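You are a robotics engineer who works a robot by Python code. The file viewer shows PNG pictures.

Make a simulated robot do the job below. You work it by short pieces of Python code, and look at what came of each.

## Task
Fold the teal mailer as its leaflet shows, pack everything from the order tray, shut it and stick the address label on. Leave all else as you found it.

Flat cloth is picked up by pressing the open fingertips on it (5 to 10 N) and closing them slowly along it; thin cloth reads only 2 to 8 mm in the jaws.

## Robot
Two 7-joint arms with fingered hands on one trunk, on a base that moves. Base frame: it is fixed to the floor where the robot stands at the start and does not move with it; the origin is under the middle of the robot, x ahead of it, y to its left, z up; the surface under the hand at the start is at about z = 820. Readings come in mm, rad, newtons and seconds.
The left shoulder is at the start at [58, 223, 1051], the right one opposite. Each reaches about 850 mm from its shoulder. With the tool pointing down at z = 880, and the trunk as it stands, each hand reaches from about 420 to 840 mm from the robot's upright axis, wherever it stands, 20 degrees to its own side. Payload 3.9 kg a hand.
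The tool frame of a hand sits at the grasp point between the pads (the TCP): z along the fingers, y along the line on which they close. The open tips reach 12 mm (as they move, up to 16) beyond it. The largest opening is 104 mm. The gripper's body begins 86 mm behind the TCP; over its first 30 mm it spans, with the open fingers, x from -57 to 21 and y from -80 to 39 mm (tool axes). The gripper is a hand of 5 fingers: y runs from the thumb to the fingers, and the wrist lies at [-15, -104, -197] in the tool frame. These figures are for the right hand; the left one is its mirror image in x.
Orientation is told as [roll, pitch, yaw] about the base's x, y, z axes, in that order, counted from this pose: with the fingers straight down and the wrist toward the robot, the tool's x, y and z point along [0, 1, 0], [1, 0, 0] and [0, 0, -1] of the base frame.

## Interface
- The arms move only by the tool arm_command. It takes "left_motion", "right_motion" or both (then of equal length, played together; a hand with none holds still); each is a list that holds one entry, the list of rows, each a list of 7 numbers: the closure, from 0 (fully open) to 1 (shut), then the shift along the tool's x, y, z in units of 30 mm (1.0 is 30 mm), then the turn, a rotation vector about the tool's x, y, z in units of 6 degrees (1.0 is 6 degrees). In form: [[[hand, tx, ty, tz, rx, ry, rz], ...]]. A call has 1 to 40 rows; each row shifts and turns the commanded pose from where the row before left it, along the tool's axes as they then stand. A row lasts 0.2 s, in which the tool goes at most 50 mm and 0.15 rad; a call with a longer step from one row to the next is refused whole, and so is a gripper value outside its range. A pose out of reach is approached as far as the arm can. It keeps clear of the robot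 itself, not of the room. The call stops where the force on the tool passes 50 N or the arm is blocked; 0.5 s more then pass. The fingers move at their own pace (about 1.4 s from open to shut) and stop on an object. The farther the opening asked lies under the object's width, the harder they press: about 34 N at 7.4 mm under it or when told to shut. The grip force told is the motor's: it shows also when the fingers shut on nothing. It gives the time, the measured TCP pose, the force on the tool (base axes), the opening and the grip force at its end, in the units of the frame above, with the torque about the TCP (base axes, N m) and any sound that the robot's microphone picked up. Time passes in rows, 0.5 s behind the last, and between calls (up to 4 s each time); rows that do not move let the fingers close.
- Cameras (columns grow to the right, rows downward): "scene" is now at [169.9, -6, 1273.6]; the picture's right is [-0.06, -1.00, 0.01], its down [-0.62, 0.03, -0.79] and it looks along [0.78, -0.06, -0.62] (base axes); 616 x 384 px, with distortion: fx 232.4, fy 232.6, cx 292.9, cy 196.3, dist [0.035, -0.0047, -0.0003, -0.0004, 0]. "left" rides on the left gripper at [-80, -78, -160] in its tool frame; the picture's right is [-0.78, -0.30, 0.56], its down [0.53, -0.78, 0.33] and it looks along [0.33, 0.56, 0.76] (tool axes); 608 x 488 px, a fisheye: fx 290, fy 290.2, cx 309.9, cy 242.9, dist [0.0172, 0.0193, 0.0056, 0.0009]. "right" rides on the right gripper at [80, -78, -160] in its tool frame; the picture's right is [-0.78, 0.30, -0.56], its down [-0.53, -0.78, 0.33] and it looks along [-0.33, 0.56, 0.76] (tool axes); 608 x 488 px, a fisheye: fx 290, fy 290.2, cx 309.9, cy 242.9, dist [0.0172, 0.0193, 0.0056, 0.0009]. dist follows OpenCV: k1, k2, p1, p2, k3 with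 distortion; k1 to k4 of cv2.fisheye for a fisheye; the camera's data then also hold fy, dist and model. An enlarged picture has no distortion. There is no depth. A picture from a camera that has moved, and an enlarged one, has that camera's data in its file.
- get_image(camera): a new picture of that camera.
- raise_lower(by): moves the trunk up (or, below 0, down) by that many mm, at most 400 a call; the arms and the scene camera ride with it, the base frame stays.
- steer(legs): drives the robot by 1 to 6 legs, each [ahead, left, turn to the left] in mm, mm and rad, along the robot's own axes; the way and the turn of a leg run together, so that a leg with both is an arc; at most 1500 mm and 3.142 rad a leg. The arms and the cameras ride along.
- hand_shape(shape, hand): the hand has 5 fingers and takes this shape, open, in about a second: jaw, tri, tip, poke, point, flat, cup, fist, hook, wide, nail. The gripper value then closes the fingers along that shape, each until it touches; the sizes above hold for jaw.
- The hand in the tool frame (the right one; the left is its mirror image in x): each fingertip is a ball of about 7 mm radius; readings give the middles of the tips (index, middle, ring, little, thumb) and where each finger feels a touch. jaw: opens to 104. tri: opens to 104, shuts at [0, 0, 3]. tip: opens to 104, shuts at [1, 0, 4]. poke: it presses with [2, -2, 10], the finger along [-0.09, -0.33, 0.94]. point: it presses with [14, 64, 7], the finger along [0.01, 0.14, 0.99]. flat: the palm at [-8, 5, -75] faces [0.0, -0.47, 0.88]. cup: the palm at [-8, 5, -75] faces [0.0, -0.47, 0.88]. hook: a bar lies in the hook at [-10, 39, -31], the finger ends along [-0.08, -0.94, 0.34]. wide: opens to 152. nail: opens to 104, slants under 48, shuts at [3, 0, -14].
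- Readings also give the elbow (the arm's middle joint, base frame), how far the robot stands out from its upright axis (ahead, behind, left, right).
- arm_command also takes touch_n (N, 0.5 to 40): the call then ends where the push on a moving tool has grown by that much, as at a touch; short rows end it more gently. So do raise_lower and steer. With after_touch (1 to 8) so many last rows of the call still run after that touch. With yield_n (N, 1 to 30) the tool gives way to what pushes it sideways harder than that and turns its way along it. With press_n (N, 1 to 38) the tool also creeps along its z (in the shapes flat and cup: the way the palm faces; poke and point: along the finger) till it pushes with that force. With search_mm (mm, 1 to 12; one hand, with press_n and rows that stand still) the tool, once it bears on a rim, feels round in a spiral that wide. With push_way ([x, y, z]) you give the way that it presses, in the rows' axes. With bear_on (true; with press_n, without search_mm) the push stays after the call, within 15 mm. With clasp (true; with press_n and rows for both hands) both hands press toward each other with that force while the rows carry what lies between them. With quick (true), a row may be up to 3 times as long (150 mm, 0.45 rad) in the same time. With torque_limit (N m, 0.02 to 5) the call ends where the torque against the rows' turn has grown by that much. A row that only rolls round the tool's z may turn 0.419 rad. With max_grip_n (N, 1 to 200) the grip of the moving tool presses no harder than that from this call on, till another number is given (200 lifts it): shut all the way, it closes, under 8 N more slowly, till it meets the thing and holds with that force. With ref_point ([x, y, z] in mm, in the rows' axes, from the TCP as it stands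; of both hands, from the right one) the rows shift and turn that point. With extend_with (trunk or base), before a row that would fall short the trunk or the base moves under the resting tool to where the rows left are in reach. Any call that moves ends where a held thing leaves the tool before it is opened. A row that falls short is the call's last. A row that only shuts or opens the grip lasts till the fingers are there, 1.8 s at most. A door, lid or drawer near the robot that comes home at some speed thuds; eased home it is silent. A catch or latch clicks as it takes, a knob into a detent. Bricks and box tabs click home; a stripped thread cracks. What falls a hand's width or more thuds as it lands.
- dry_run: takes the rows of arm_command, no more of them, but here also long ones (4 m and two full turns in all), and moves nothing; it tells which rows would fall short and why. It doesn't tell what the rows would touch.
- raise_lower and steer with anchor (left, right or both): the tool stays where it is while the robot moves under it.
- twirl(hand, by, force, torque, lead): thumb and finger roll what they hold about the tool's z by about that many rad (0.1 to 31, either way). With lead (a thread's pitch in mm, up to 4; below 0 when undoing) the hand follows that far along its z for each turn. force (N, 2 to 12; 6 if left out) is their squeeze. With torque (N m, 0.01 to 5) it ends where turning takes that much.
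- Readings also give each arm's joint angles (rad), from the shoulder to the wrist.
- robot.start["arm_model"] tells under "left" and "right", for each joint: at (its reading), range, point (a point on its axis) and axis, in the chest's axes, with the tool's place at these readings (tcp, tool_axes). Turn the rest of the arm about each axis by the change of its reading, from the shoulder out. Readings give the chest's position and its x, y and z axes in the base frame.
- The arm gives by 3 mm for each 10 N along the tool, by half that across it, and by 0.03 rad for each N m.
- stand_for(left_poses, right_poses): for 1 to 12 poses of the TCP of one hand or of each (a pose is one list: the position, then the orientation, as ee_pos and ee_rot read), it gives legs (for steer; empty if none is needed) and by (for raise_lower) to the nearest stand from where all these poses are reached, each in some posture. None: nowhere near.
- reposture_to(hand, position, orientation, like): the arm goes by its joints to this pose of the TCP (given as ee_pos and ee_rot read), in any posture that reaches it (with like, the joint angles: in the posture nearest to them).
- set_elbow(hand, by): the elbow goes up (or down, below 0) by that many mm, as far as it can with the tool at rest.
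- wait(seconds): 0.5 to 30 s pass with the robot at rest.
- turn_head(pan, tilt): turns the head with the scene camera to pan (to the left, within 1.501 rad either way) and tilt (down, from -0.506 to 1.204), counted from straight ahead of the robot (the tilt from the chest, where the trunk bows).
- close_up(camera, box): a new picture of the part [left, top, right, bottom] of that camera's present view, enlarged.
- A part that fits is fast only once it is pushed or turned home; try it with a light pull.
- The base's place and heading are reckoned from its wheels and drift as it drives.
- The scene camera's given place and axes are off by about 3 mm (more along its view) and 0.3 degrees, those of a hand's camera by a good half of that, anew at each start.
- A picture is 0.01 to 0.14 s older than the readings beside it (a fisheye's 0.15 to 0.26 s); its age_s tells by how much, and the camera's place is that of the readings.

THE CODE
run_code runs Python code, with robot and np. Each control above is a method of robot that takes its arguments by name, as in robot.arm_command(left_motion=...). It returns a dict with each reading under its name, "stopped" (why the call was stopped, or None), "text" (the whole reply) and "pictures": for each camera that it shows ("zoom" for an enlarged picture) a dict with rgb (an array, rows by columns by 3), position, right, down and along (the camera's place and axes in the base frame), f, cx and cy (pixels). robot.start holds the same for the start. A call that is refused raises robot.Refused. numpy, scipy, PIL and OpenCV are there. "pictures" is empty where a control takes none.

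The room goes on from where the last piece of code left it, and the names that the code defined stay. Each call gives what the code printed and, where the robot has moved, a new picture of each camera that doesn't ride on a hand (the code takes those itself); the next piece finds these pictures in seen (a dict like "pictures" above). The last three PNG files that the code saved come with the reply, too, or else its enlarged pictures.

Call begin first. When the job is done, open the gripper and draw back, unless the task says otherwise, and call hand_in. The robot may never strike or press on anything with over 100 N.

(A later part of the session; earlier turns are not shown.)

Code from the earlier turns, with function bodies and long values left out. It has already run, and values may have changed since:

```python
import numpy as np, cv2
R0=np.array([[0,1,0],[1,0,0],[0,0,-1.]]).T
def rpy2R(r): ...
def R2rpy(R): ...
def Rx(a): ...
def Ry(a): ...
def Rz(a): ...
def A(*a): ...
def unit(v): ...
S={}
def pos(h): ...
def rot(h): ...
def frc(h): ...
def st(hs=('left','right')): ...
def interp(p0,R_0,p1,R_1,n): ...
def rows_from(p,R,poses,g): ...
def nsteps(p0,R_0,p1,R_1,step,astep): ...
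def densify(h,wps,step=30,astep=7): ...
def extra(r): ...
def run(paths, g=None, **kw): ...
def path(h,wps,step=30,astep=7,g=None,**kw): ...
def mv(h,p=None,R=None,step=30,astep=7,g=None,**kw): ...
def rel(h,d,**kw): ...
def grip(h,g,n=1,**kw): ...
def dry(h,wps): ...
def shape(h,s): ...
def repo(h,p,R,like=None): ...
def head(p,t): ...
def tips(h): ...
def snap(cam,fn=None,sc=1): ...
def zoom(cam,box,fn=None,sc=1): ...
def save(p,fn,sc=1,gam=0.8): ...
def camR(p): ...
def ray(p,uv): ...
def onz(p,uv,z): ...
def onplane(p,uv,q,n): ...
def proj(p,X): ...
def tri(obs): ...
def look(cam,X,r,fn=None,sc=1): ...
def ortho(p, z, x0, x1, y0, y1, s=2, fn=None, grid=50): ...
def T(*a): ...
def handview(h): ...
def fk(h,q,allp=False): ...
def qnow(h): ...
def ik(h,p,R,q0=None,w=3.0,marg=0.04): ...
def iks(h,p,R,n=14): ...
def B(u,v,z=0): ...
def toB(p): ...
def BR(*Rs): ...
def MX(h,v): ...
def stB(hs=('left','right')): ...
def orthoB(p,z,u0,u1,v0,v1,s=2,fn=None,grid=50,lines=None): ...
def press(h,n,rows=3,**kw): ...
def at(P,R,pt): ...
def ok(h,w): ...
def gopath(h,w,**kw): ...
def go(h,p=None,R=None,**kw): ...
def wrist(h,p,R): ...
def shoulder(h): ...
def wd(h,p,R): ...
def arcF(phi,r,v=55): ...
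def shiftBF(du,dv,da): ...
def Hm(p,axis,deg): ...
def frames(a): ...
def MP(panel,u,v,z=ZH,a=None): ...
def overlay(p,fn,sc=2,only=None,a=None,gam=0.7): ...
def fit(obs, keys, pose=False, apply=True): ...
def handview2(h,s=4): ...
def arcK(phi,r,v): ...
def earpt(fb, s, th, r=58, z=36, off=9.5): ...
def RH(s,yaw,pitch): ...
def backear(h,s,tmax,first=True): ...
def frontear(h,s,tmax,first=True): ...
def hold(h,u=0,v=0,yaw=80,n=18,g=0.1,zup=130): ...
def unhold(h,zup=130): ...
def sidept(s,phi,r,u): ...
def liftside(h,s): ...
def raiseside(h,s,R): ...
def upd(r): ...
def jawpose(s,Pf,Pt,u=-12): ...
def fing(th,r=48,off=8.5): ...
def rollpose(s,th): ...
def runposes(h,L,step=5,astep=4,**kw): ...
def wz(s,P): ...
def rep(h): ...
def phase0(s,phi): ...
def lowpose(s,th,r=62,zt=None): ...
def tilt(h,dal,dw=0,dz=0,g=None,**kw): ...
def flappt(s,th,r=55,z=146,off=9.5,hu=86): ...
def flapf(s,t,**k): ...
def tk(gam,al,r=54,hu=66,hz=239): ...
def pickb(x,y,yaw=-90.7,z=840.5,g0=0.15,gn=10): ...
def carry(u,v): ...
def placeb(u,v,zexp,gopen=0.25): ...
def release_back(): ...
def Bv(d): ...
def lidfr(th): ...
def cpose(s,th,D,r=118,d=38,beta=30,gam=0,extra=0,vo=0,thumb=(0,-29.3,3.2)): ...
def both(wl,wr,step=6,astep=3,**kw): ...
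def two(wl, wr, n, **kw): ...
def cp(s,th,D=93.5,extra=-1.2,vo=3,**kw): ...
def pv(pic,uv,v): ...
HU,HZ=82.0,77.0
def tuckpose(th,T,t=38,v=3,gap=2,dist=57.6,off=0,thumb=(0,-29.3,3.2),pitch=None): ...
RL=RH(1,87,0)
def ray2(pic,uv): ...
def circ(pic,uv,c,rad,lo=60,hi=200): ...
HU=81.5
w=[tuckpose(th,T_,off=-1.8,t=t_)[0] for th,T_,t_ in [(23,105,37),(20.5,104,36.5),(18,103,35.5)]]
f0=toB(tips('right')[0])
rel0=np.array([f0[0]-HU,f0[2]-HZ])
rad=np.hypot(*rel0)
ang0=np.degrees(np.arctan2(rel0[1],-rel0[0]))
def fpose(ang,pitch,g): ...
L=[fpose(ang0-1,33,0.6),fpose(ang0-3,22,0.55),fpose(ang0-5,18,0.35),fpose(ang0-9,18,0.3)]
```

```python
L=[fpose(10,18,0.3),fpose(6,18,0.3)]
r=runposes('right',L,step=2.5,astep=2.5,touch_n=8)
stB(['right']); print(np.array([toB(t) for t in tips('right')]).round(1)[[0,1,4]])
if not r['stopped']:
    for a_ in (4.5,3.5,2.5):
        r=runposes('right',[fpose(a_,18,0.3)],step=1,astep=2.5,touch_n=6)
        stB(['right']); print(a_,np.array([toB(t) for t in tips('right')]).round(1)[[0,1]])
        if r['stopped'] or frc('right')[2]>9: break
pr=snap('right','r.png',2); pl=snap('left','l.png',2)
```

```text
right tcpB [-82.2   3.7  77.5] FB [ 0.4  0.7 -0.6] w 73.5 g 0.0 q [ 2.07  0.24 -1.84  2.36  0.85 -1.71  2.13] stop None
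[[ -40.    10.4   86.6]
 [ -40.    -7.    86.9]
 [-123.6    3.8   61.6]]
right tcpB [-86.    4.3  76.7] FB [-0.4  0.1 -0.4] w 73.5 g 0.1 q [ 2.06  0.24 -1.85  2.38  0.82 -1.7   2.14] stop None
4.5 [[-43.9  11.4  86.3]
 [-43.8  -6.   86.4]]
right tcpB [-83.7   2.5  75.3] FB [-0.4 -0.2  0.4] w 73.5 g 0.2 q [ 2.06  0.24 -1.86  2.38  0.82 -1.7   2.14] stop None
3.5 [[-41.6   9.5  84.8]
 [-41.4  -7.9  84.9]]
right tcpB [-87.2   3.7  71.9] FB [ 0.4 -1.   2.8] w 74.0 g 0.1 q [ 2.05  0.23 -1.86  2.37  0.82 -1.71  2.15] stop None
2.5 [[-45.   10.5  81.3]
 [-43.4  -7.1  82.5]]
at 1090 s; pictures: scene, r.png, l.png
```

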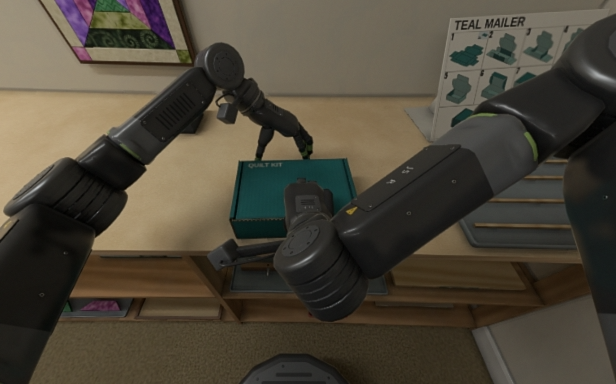

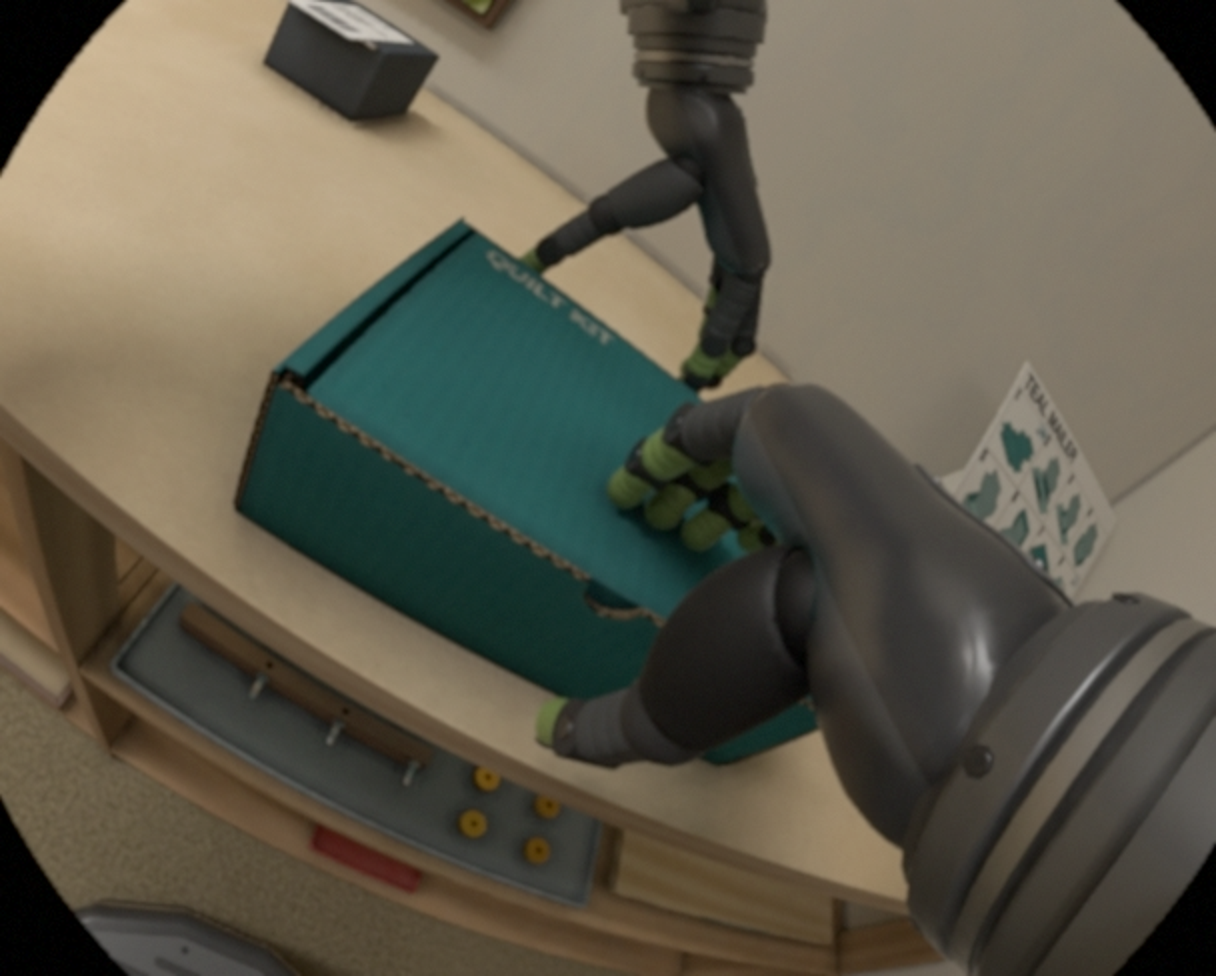

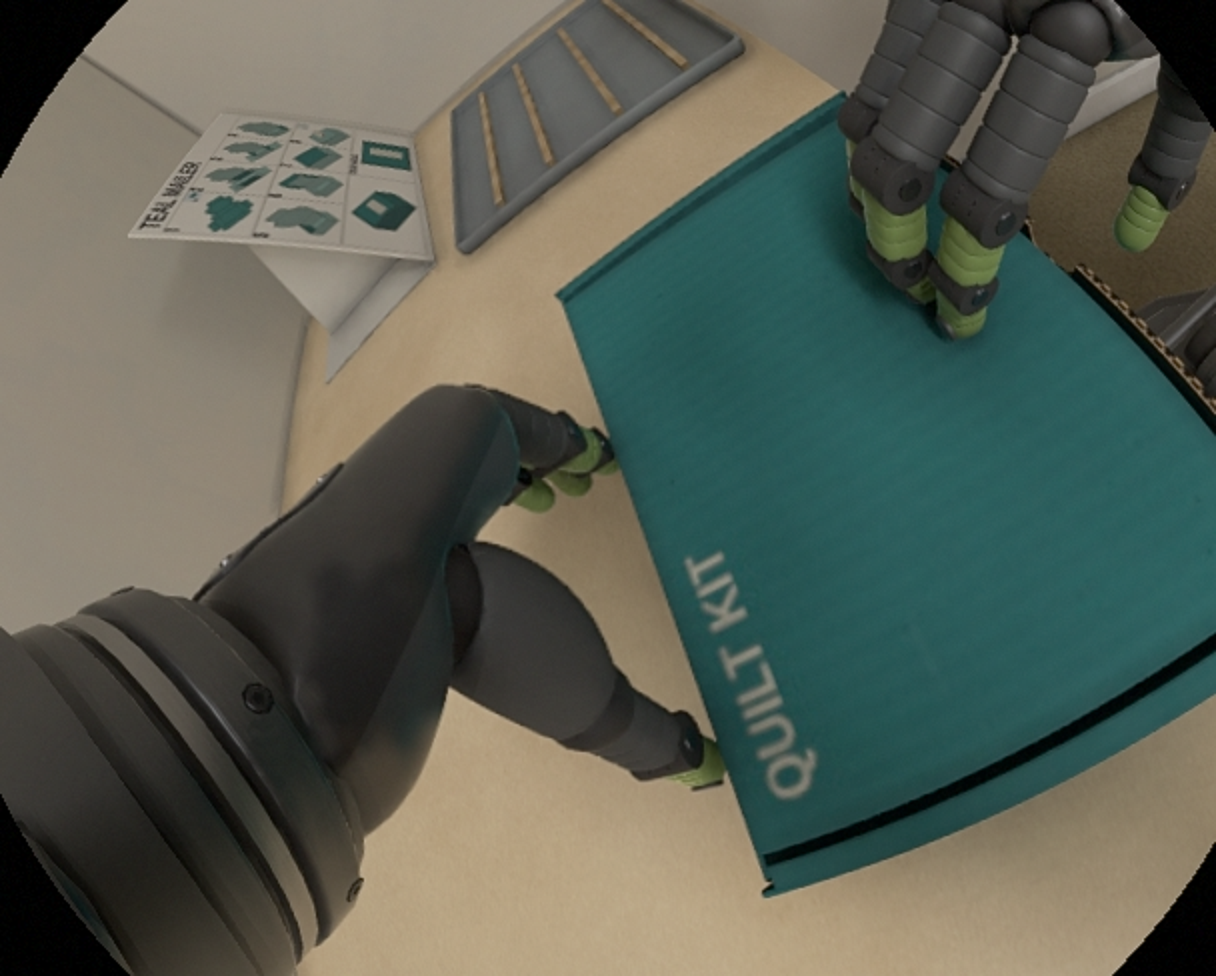

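```python
print([l for l in r['text'].split('\n') if 'sound' in l or 'heard' in l or 'click' in l])
rel('right',[0,0,25],step=4)
upd(robot.wait(seconds=1.5))
pr=snap('right','r.png',2)
gopath('left',[(B(108,32,75),RL),(B(110,60,150),RL),(B(0,330,200),RH(1,50,0))],step=25,astep=6)
gopath('right',[(B(-90,-100,160),BR(Rz(10),Ry(-15))),(B(-70,-270,180),BR(Rz(35),Ry(-5)))],step=25,astep=6)
zs=zoom('scene',[210,130,390,250],'zs.png',2)
pr=snap('right','r2.png',2)
```

```text
[]
  >> right hand out of reach, approached as far as the arm can: row 5 (row 5: joint 4 at its end (1 is at the shoulder); short by 24.0 mm and 0.035 rad)
at 1100 s; pictures: scene, r.png, zs.png, r2.png
```

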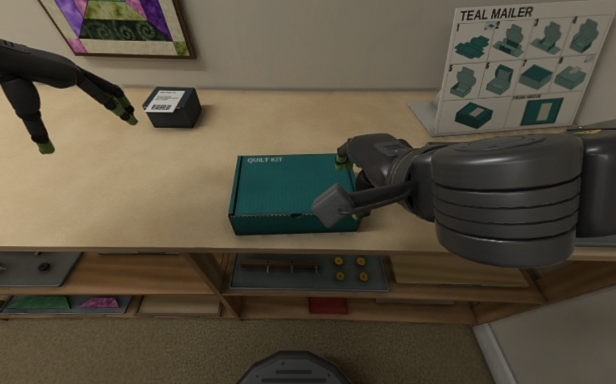

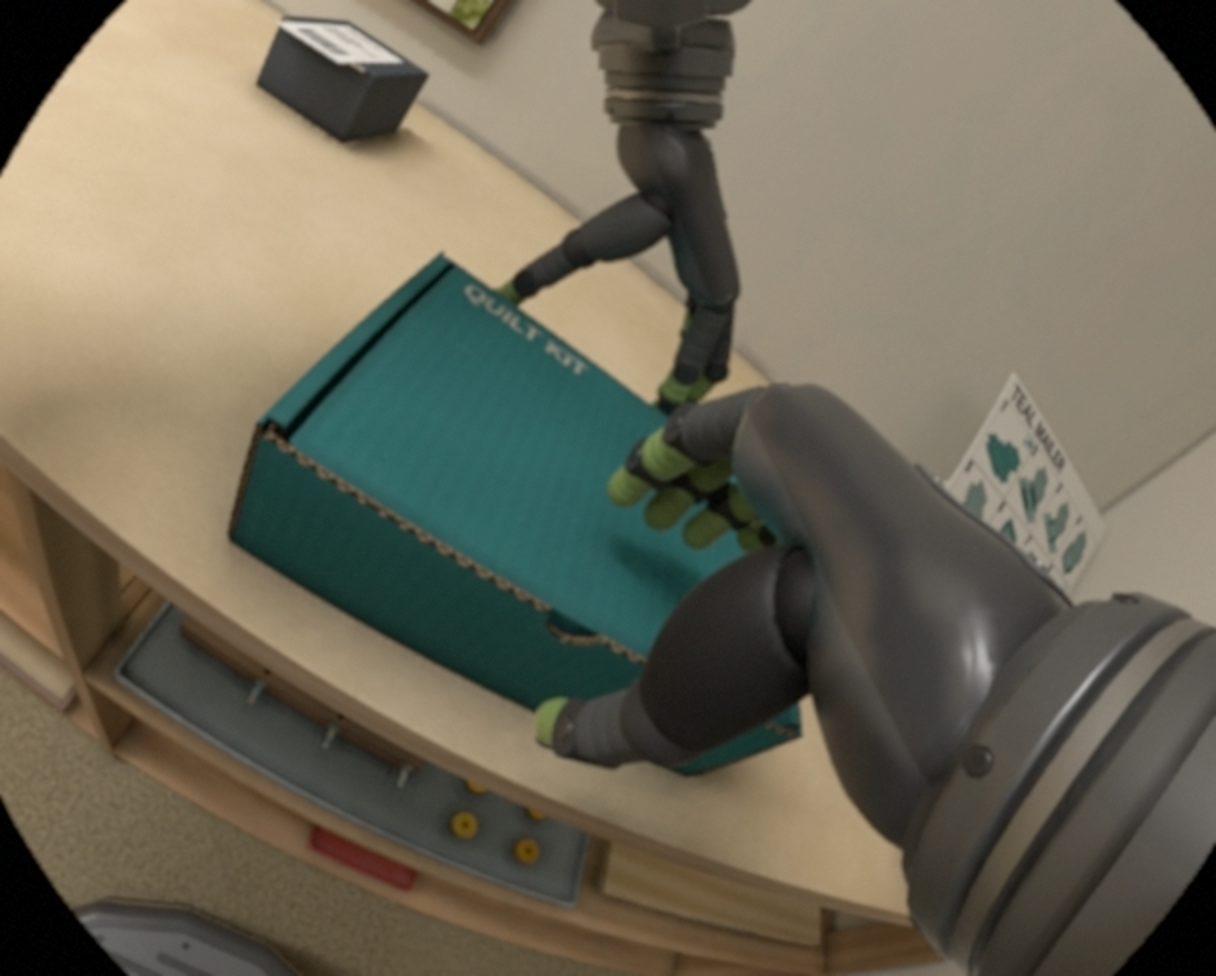

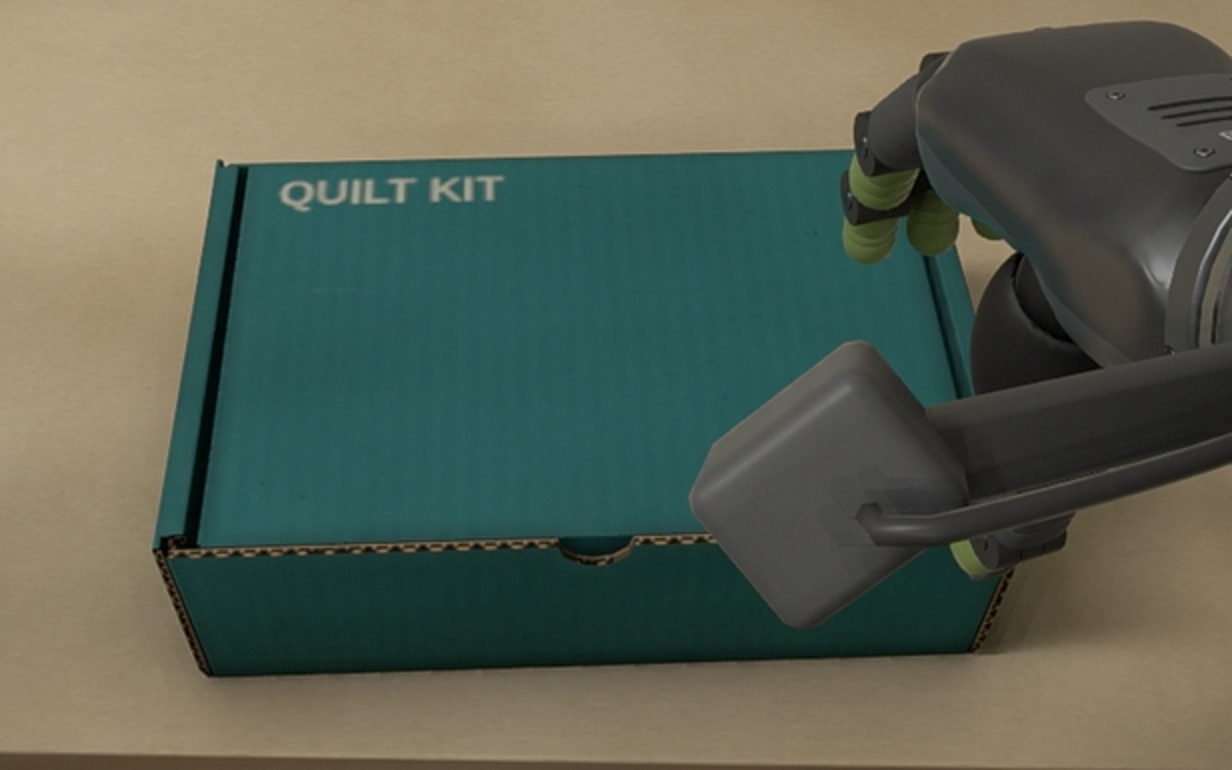

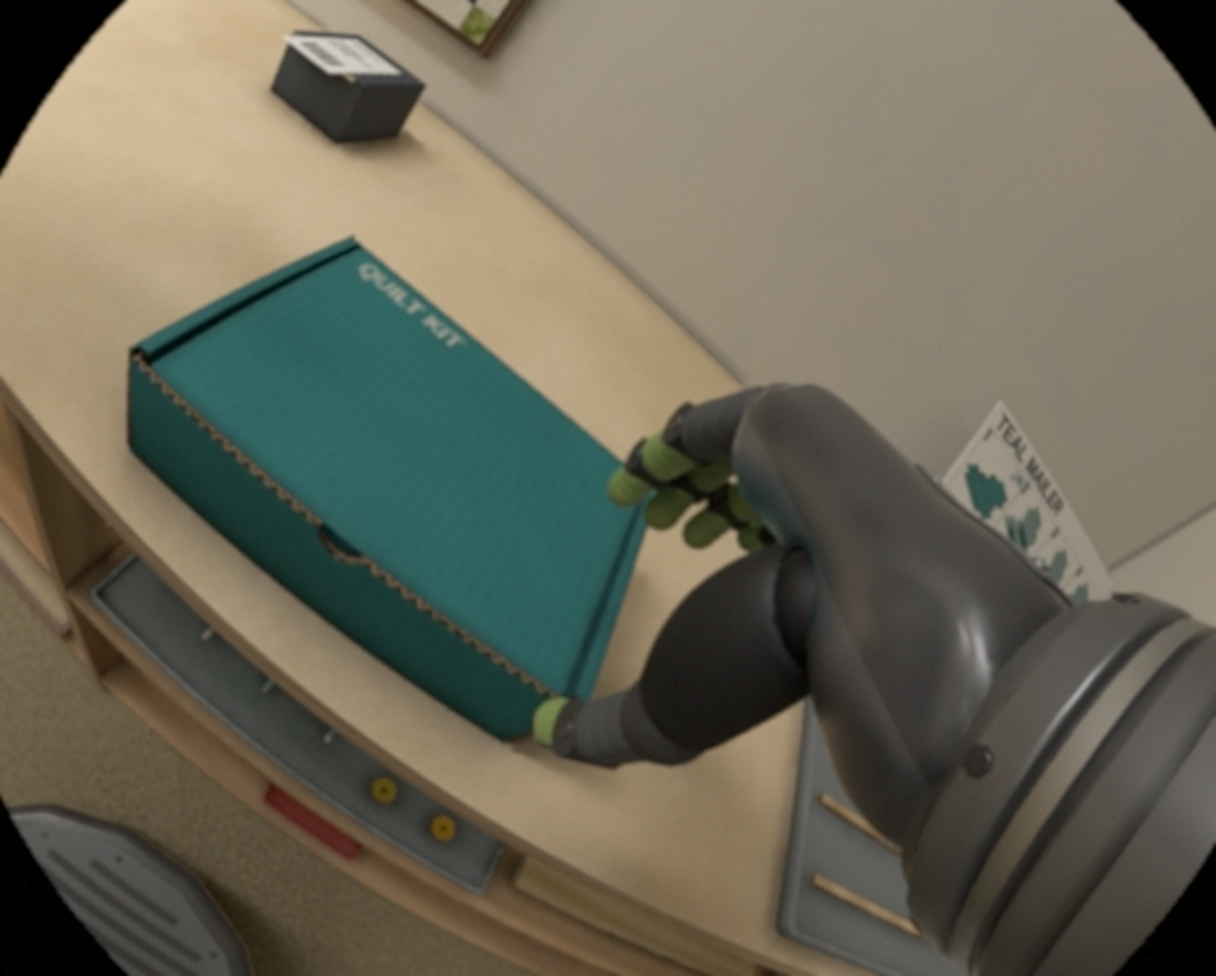

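```python
st()
gopath('right',[(B(-20,-190,190),BR(Rz(20),Ry(-5))),([560,-450,1010],Rz(25)@R0)],step=25,astep=6)
head(0.45,0.6)
zd=look('scene',np.array([880,215,885.]),110,'zd.png',2)
pl=snap('left','l.png',2)
st()
```

```text
left p [ 550.9  167.2 1019.7] rpy [  0.1  -0.2 -47.5] F [0.1 0.2 0.6] w 98.8 g 0.1 stop None
right p [ 481.7 -248.2  968.6] rpy [ -0.1 -15.   10.4] F [ 0.2 -0.4  0.4] w 73.4 g 0.1 stop None
left p [ 550.9  166.3 1019.9] rpy [  0.1  -0.2 -47.5] F [-0.1  0.5 -0.5] w 98.8 g 0.1 stop None
right p [ 560.7 -446.9 1011.7] rpy [-0.2 -0.4 25.2] F [0.4 0.6 0.5] w 73.4 g 0.0 stop None
at 1104 s; pictures: scene, zd.png, l.png
```

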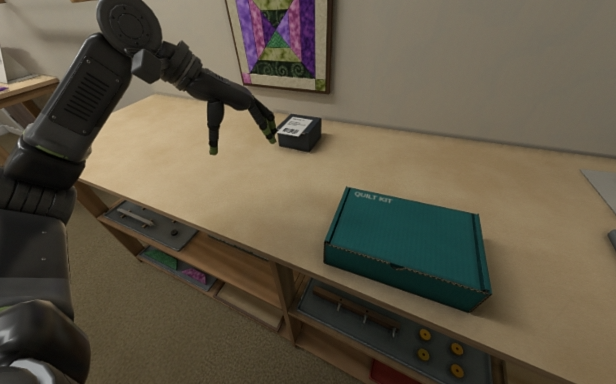

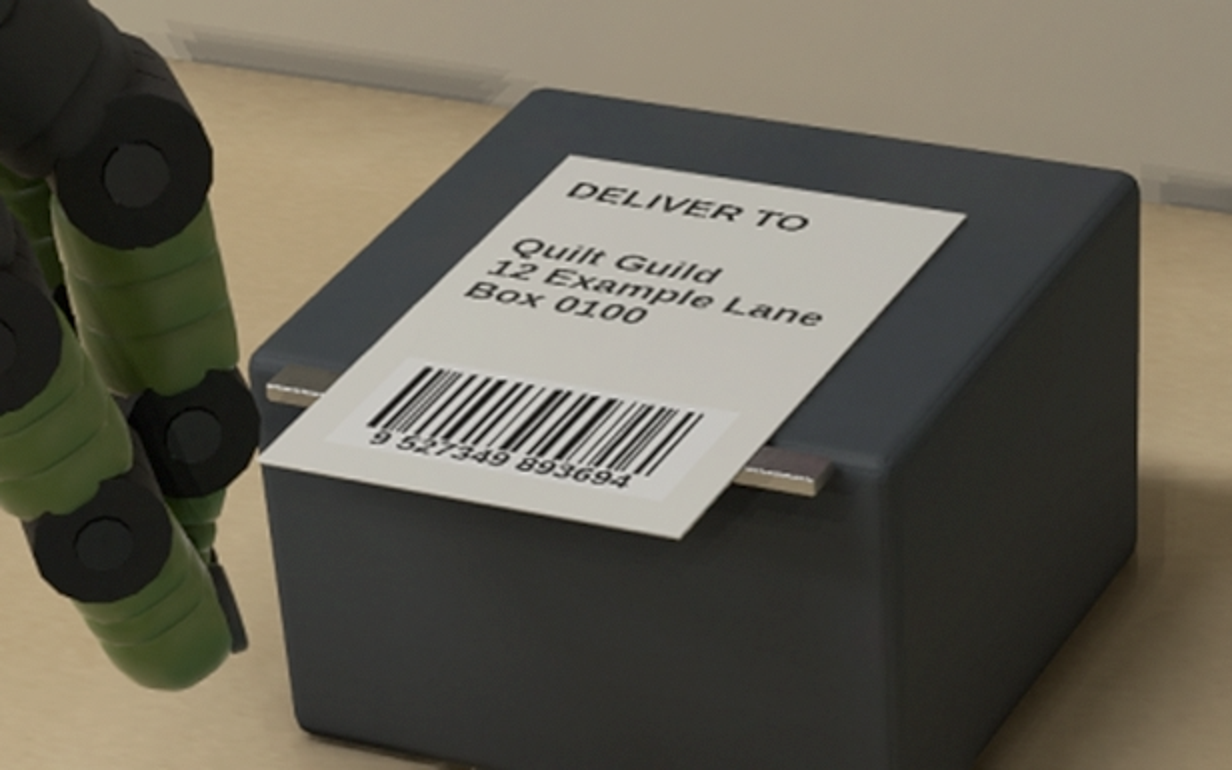

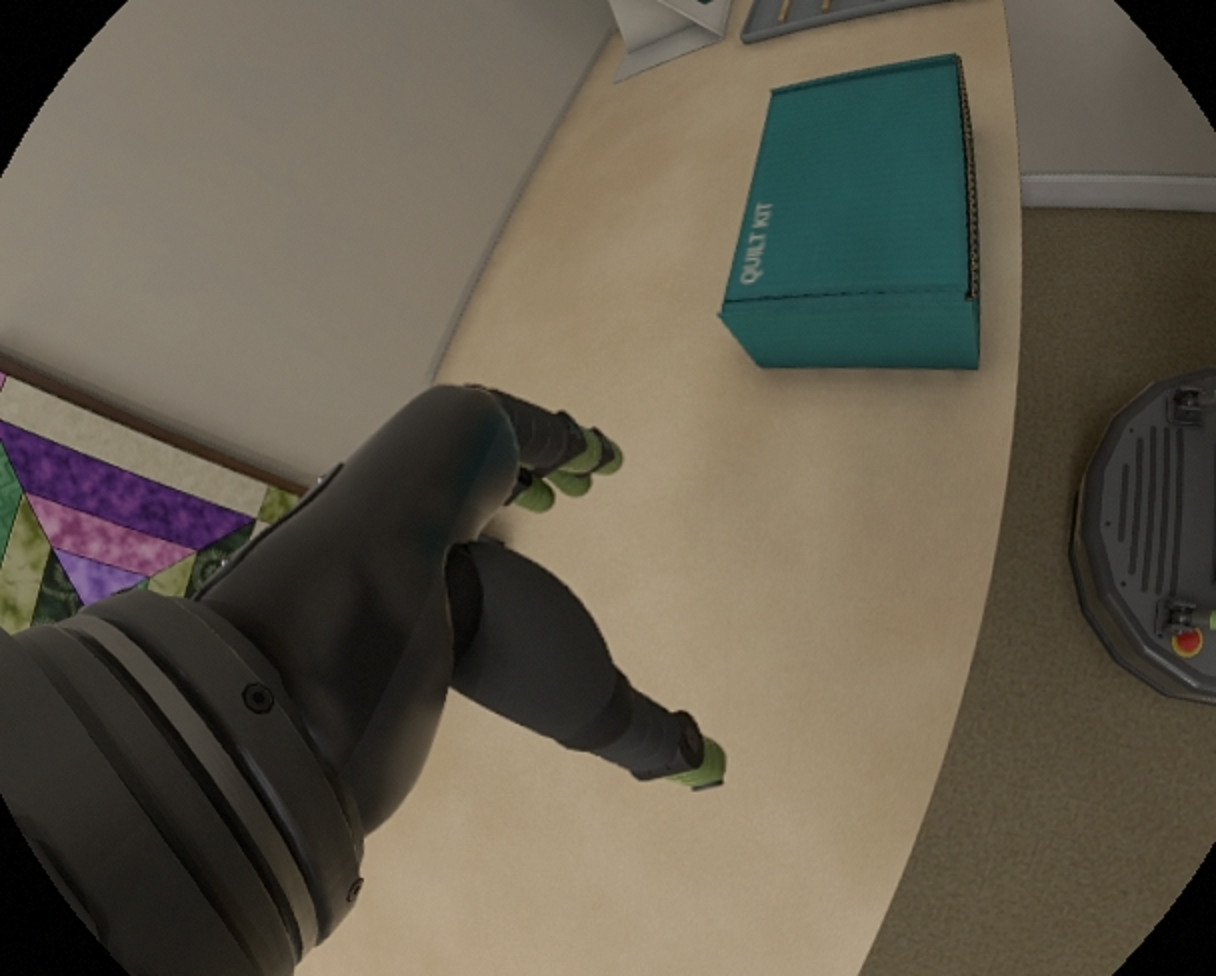

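```python
grip('left',0.6,3)
go('left',[700,300,985],Rz(0)@Ry(-25)@R0)
pl1=snap('left','l1.png',2)
go('left',[790,300,975],Rz(0)@Ry(-5)@R0)
pl2=snap('left','l2.png',2)
st(['left'])
```

```text
left p [785.8 298.7 973.3] rpy [-0.3 -4.8  0.1] F [ 0.3  0.2 -0.3] w 41.5 g 0.1 stop None
at 1110 s; pictures: scene, l1.png, l2.png
```

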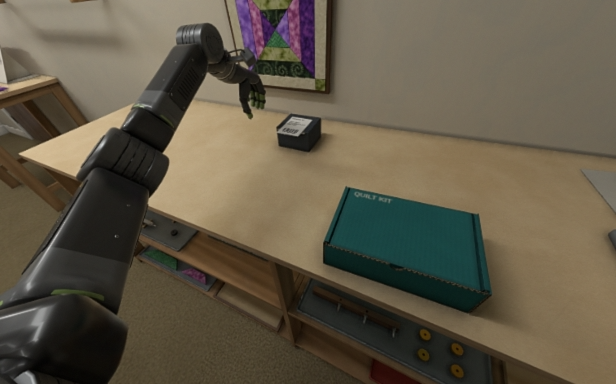

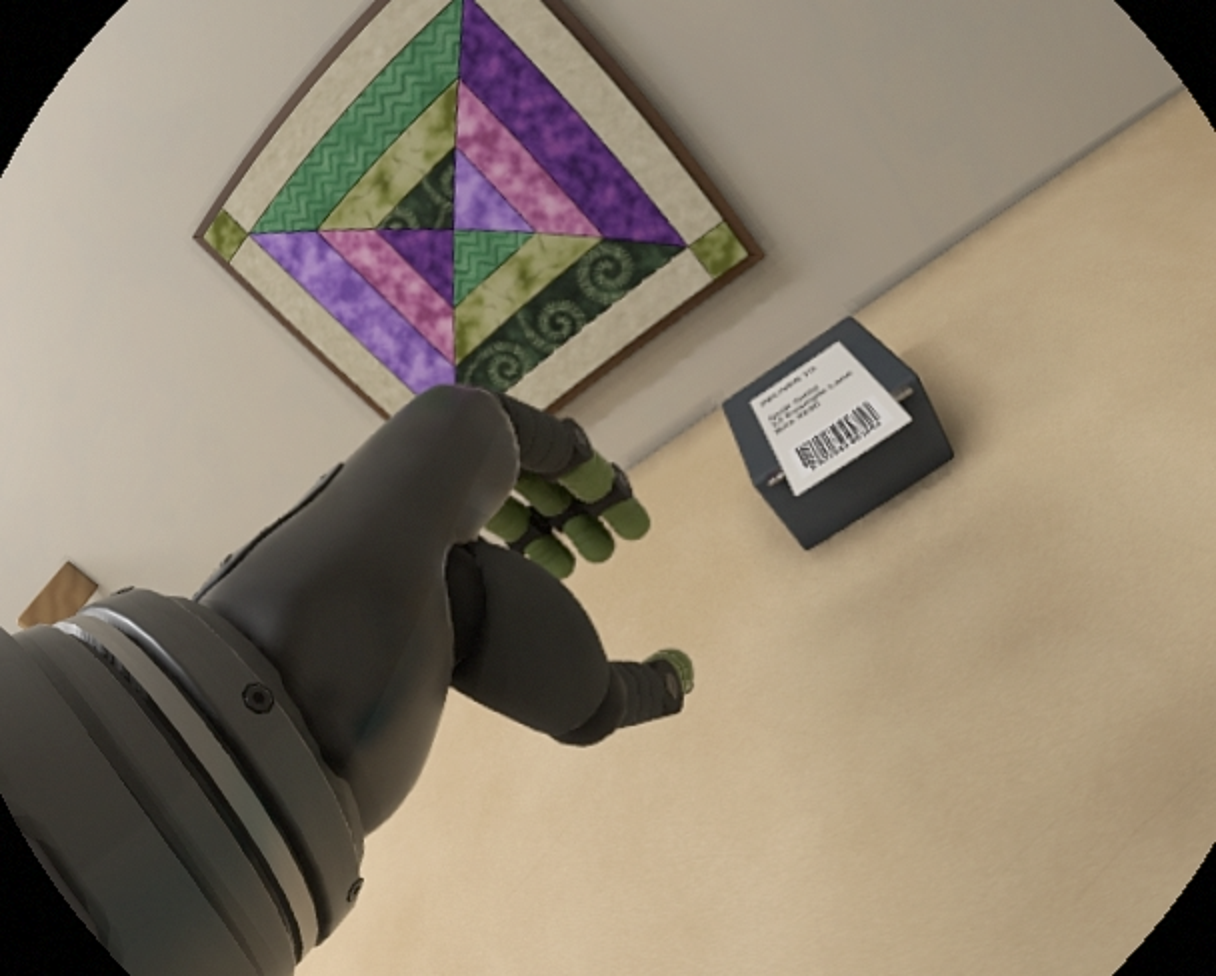

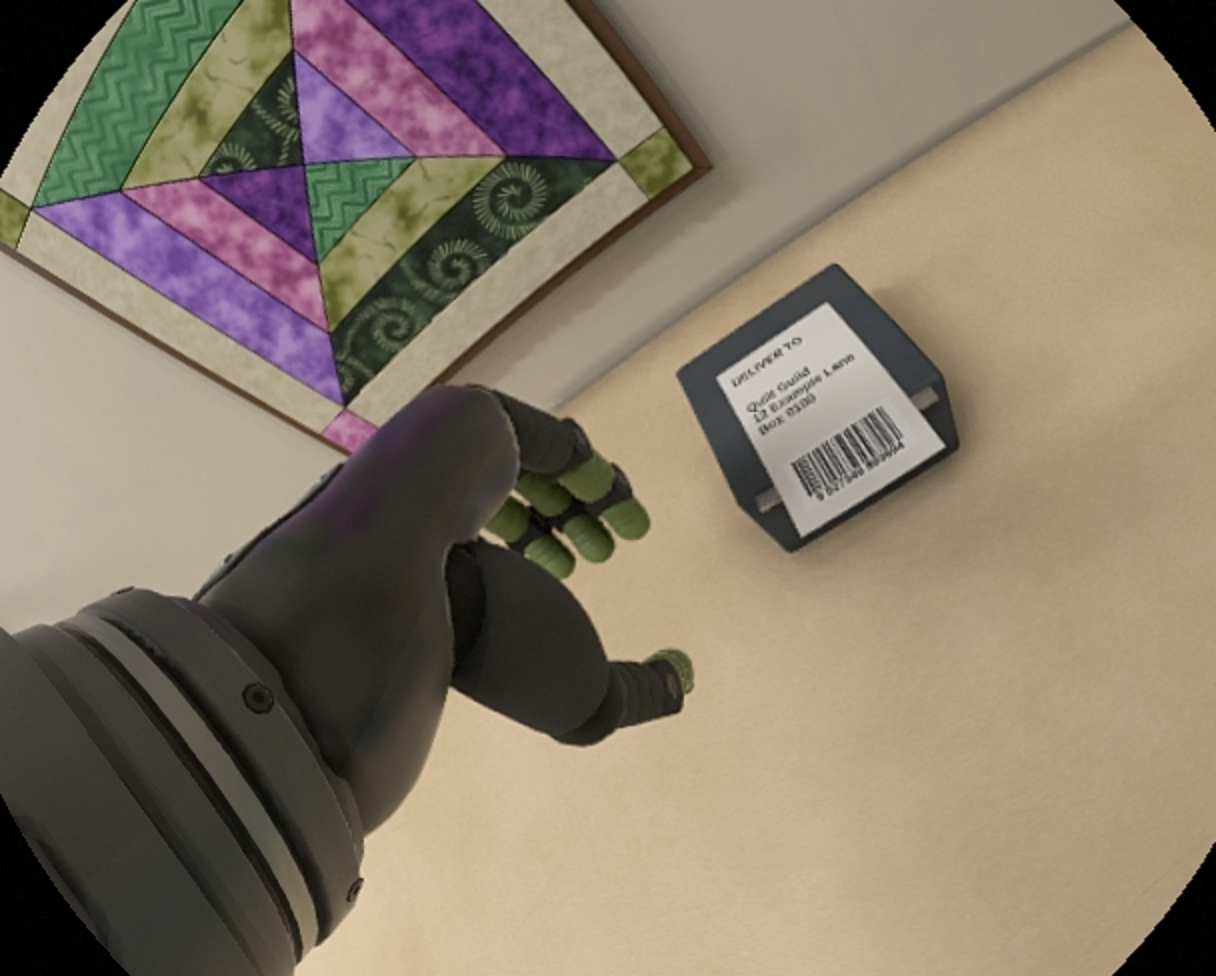

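```python
pts={'NL':((794,495),(802,537),(260,460)),'NR':((912,419),(944,445),(681,539)),'FL':((750,402),(717,377),(570,155)),'FR':((839,342),(827,302),(966,213)),
'barL':((769,484),(760,508),(268,388)),'barR':((913,391),(937,396),(816,481)),'dFL':((724,405),(678,373),(535,90)),'dFR':((850,317),(835,264),(1138,175))}
LB={}
for k,(a,b,c) in pts.items():
    print(k,end=' '); X=T(pl1,a,2,pl2,b,2); print('   3v',end=' '); LB[k]=T(pl1,a,2,pl2,b,2,zd,c,2)
print('bottom',onz(pl2,np.array((790,552))/2,820).round(1),onz(pl2,np.array((958,448))/2,820).round(1),onz(pl1,np.array((806,549))/2,820).round(1),onz(pl1,np.array((953,457))/2,820).round(1))
print(np.linalg.norm(LB['NL']-LB['NR']),np.linalg.norm(LB['NL']-LB['FL']),np.linalg.norm(LB['NR']-LB['FR']))
```

```text
NL [810.6 249.2 895.7] [0.3, 0.3]
   3v [811.  248.  897.8] [2.3, 1.4, 3.7]
NR [812.3 174.1 893. ] [0.5, 0.5]
   3v [812.6 173.5 895.3] [2.0, 1.9, 3.7]
FL [917.  247.8 898.4] [0.2, 0.2]
   3v [921.6 246.9 897.8] [2.3, 3.1, 5.2]
FR [917.5 174.5 897. ] [0.5, 0.5]
   3v [923.8 172.6 895.6] [1.9, 3.9, 5.8]
barL [837.7 261.  890.7] [0.0, 0.0]
   3v [835.4 259.5 895.8] [2.8, 0.9, 3.6]
barR [836.9 161.7 889.2] [0.6, 0.6]
   3v [836.1 161.4 893.6] [3.0, 2.3, 5.0]
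dFL [940.8 266.6 895.4] [0.0, 0.0]
   3v [944.3 265.6 896.3] [2.9, 3.4, 6.2]
dFR [938.9 155.7 896.4] [0.8, 0.8]
   3v [950.6 152.3 891.9] [1.6, 5.3, 6.9]
bottom [844.1 269.5 820. ] [842.4 155.6 820. ] [847.8 269.4 820. ] [845.4 153.9 820. ]
74.60662237998466 110.65688027701799 111.14006976016383
at 1110 s; pictures: none, as the robot has not moved
```

```python
Rp=Rz(0.5)@Ry(-62)@R0
go('left',[740,230,985],Rz(0.5)@Ry(-45)@R0)
shape('left','tri')
grip('left',1.0,6,max_grip_n=15); print(S['left_fingertips'],S['left_width'])
grip('left',0.7,4); print(S['left_fingertips'],S['left_width'])
go('left',[770,211,950],Rp)
st(['left']); print(S['left_elbow'],qnow('left'), wrist('left',pos('left'),rot('left')))
w=[([780,211,897],Rp),([823,211,897],Rp),([780,211,970],Rp),([620,0,990],Rp),(B(-40,-20,140),BR(Ry(-62))),(B(-40,-20,100),BR(Ry(-78)))]
print(dry('left',w)); print([wd('left',np.array(a,float),b) for a,b in w])
pl=snap('left','l.png',2)
```

```text
[[-7.7, 3.2, 3.9], [8.1, 1.4, 3.4], [24.6, -7.3, -64.2], [37.3, -5.9, -69.4], [-0.9, -4.6, 2.8]] 0.0
[[-8.9, 23.2, 4.1], [8.3, 23.1, 3.5], [23.9, -7.5, -56.0], [36.9, -8.8, -61.0], [0.5, -23.3, 2.9]] 32.6
left p [771.7 211.  951.9] rpy [  0.2 -62.1   0.1] F [-0.7  0.7 -1.3] w 32.6 g 0.0 stop None
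[266.9, 303.0, 870.9] [ 0.75  0.87 -0.41  1.66 -0.21 -0.36  1.12] [548.85 224.77 952.39]
every row is in reach
left fingertips at the last pose, as now bent (base frame): [[535.0, -194.0, 941.0], [534.0, -177.0, 941.0], [469.0, -164.0, 924.0], [463.0, -151.0, 923.0], [524.0, -185.0, 895.0]]
[480, 518, 463, 275, 307, 353]
at 1121 s; pictures: scene, l.png
```

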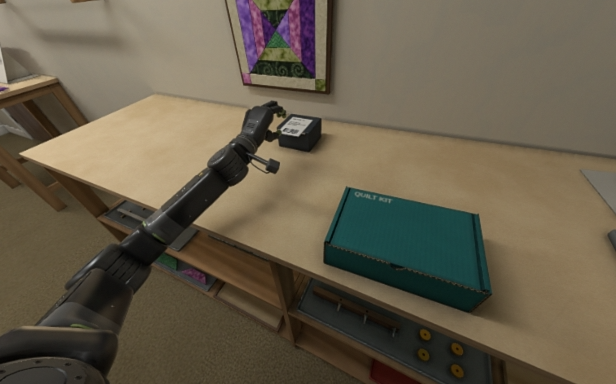

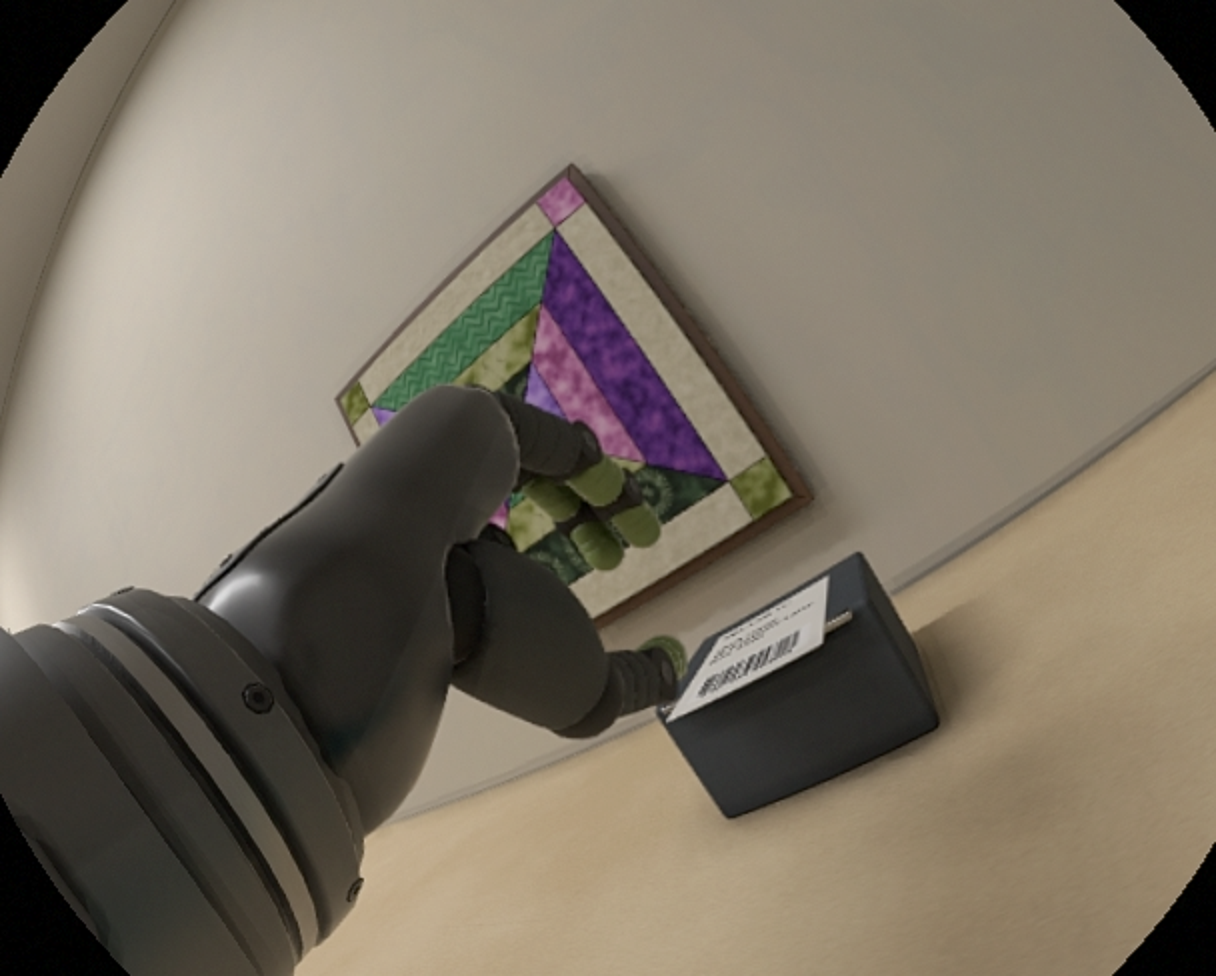

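```python
r=upd(robot.set_elbow(hand='left',by=110)); print(S['left_elbow'],qnow('left'))
go('left',[775,211,920],Rp,step=8,touch_n=6); print(S['left_elbow'])
go('left',[785,211,898],Rp,step=6,touch_n=6); print(S['left_elbow'])
st(['left'])
pl3=snap('left','l.png',2)
zl=look('left',np.array([815,211,896.]),70,'zl.png',2)
zd=look('scene',np.array([800,215,885.]),130,'zd.png',2)
```

```text
[271.2, 350.1, 984.0] [ 1.3   1.14 -1.27  1.67 -0.64 -0.56  2.  ]
[274.2, 344.7, 968.4]
[282.8, 334.6, 951.8]
left p [784.7 211.9 898.9] rpy [  0.2 -62.1   0.1] F [ 0.7 -0.1  1.2] w 32.6 g 0.1 stop None
at 1126 s; pictures: scene, l.png, zl.png, zd.png
```

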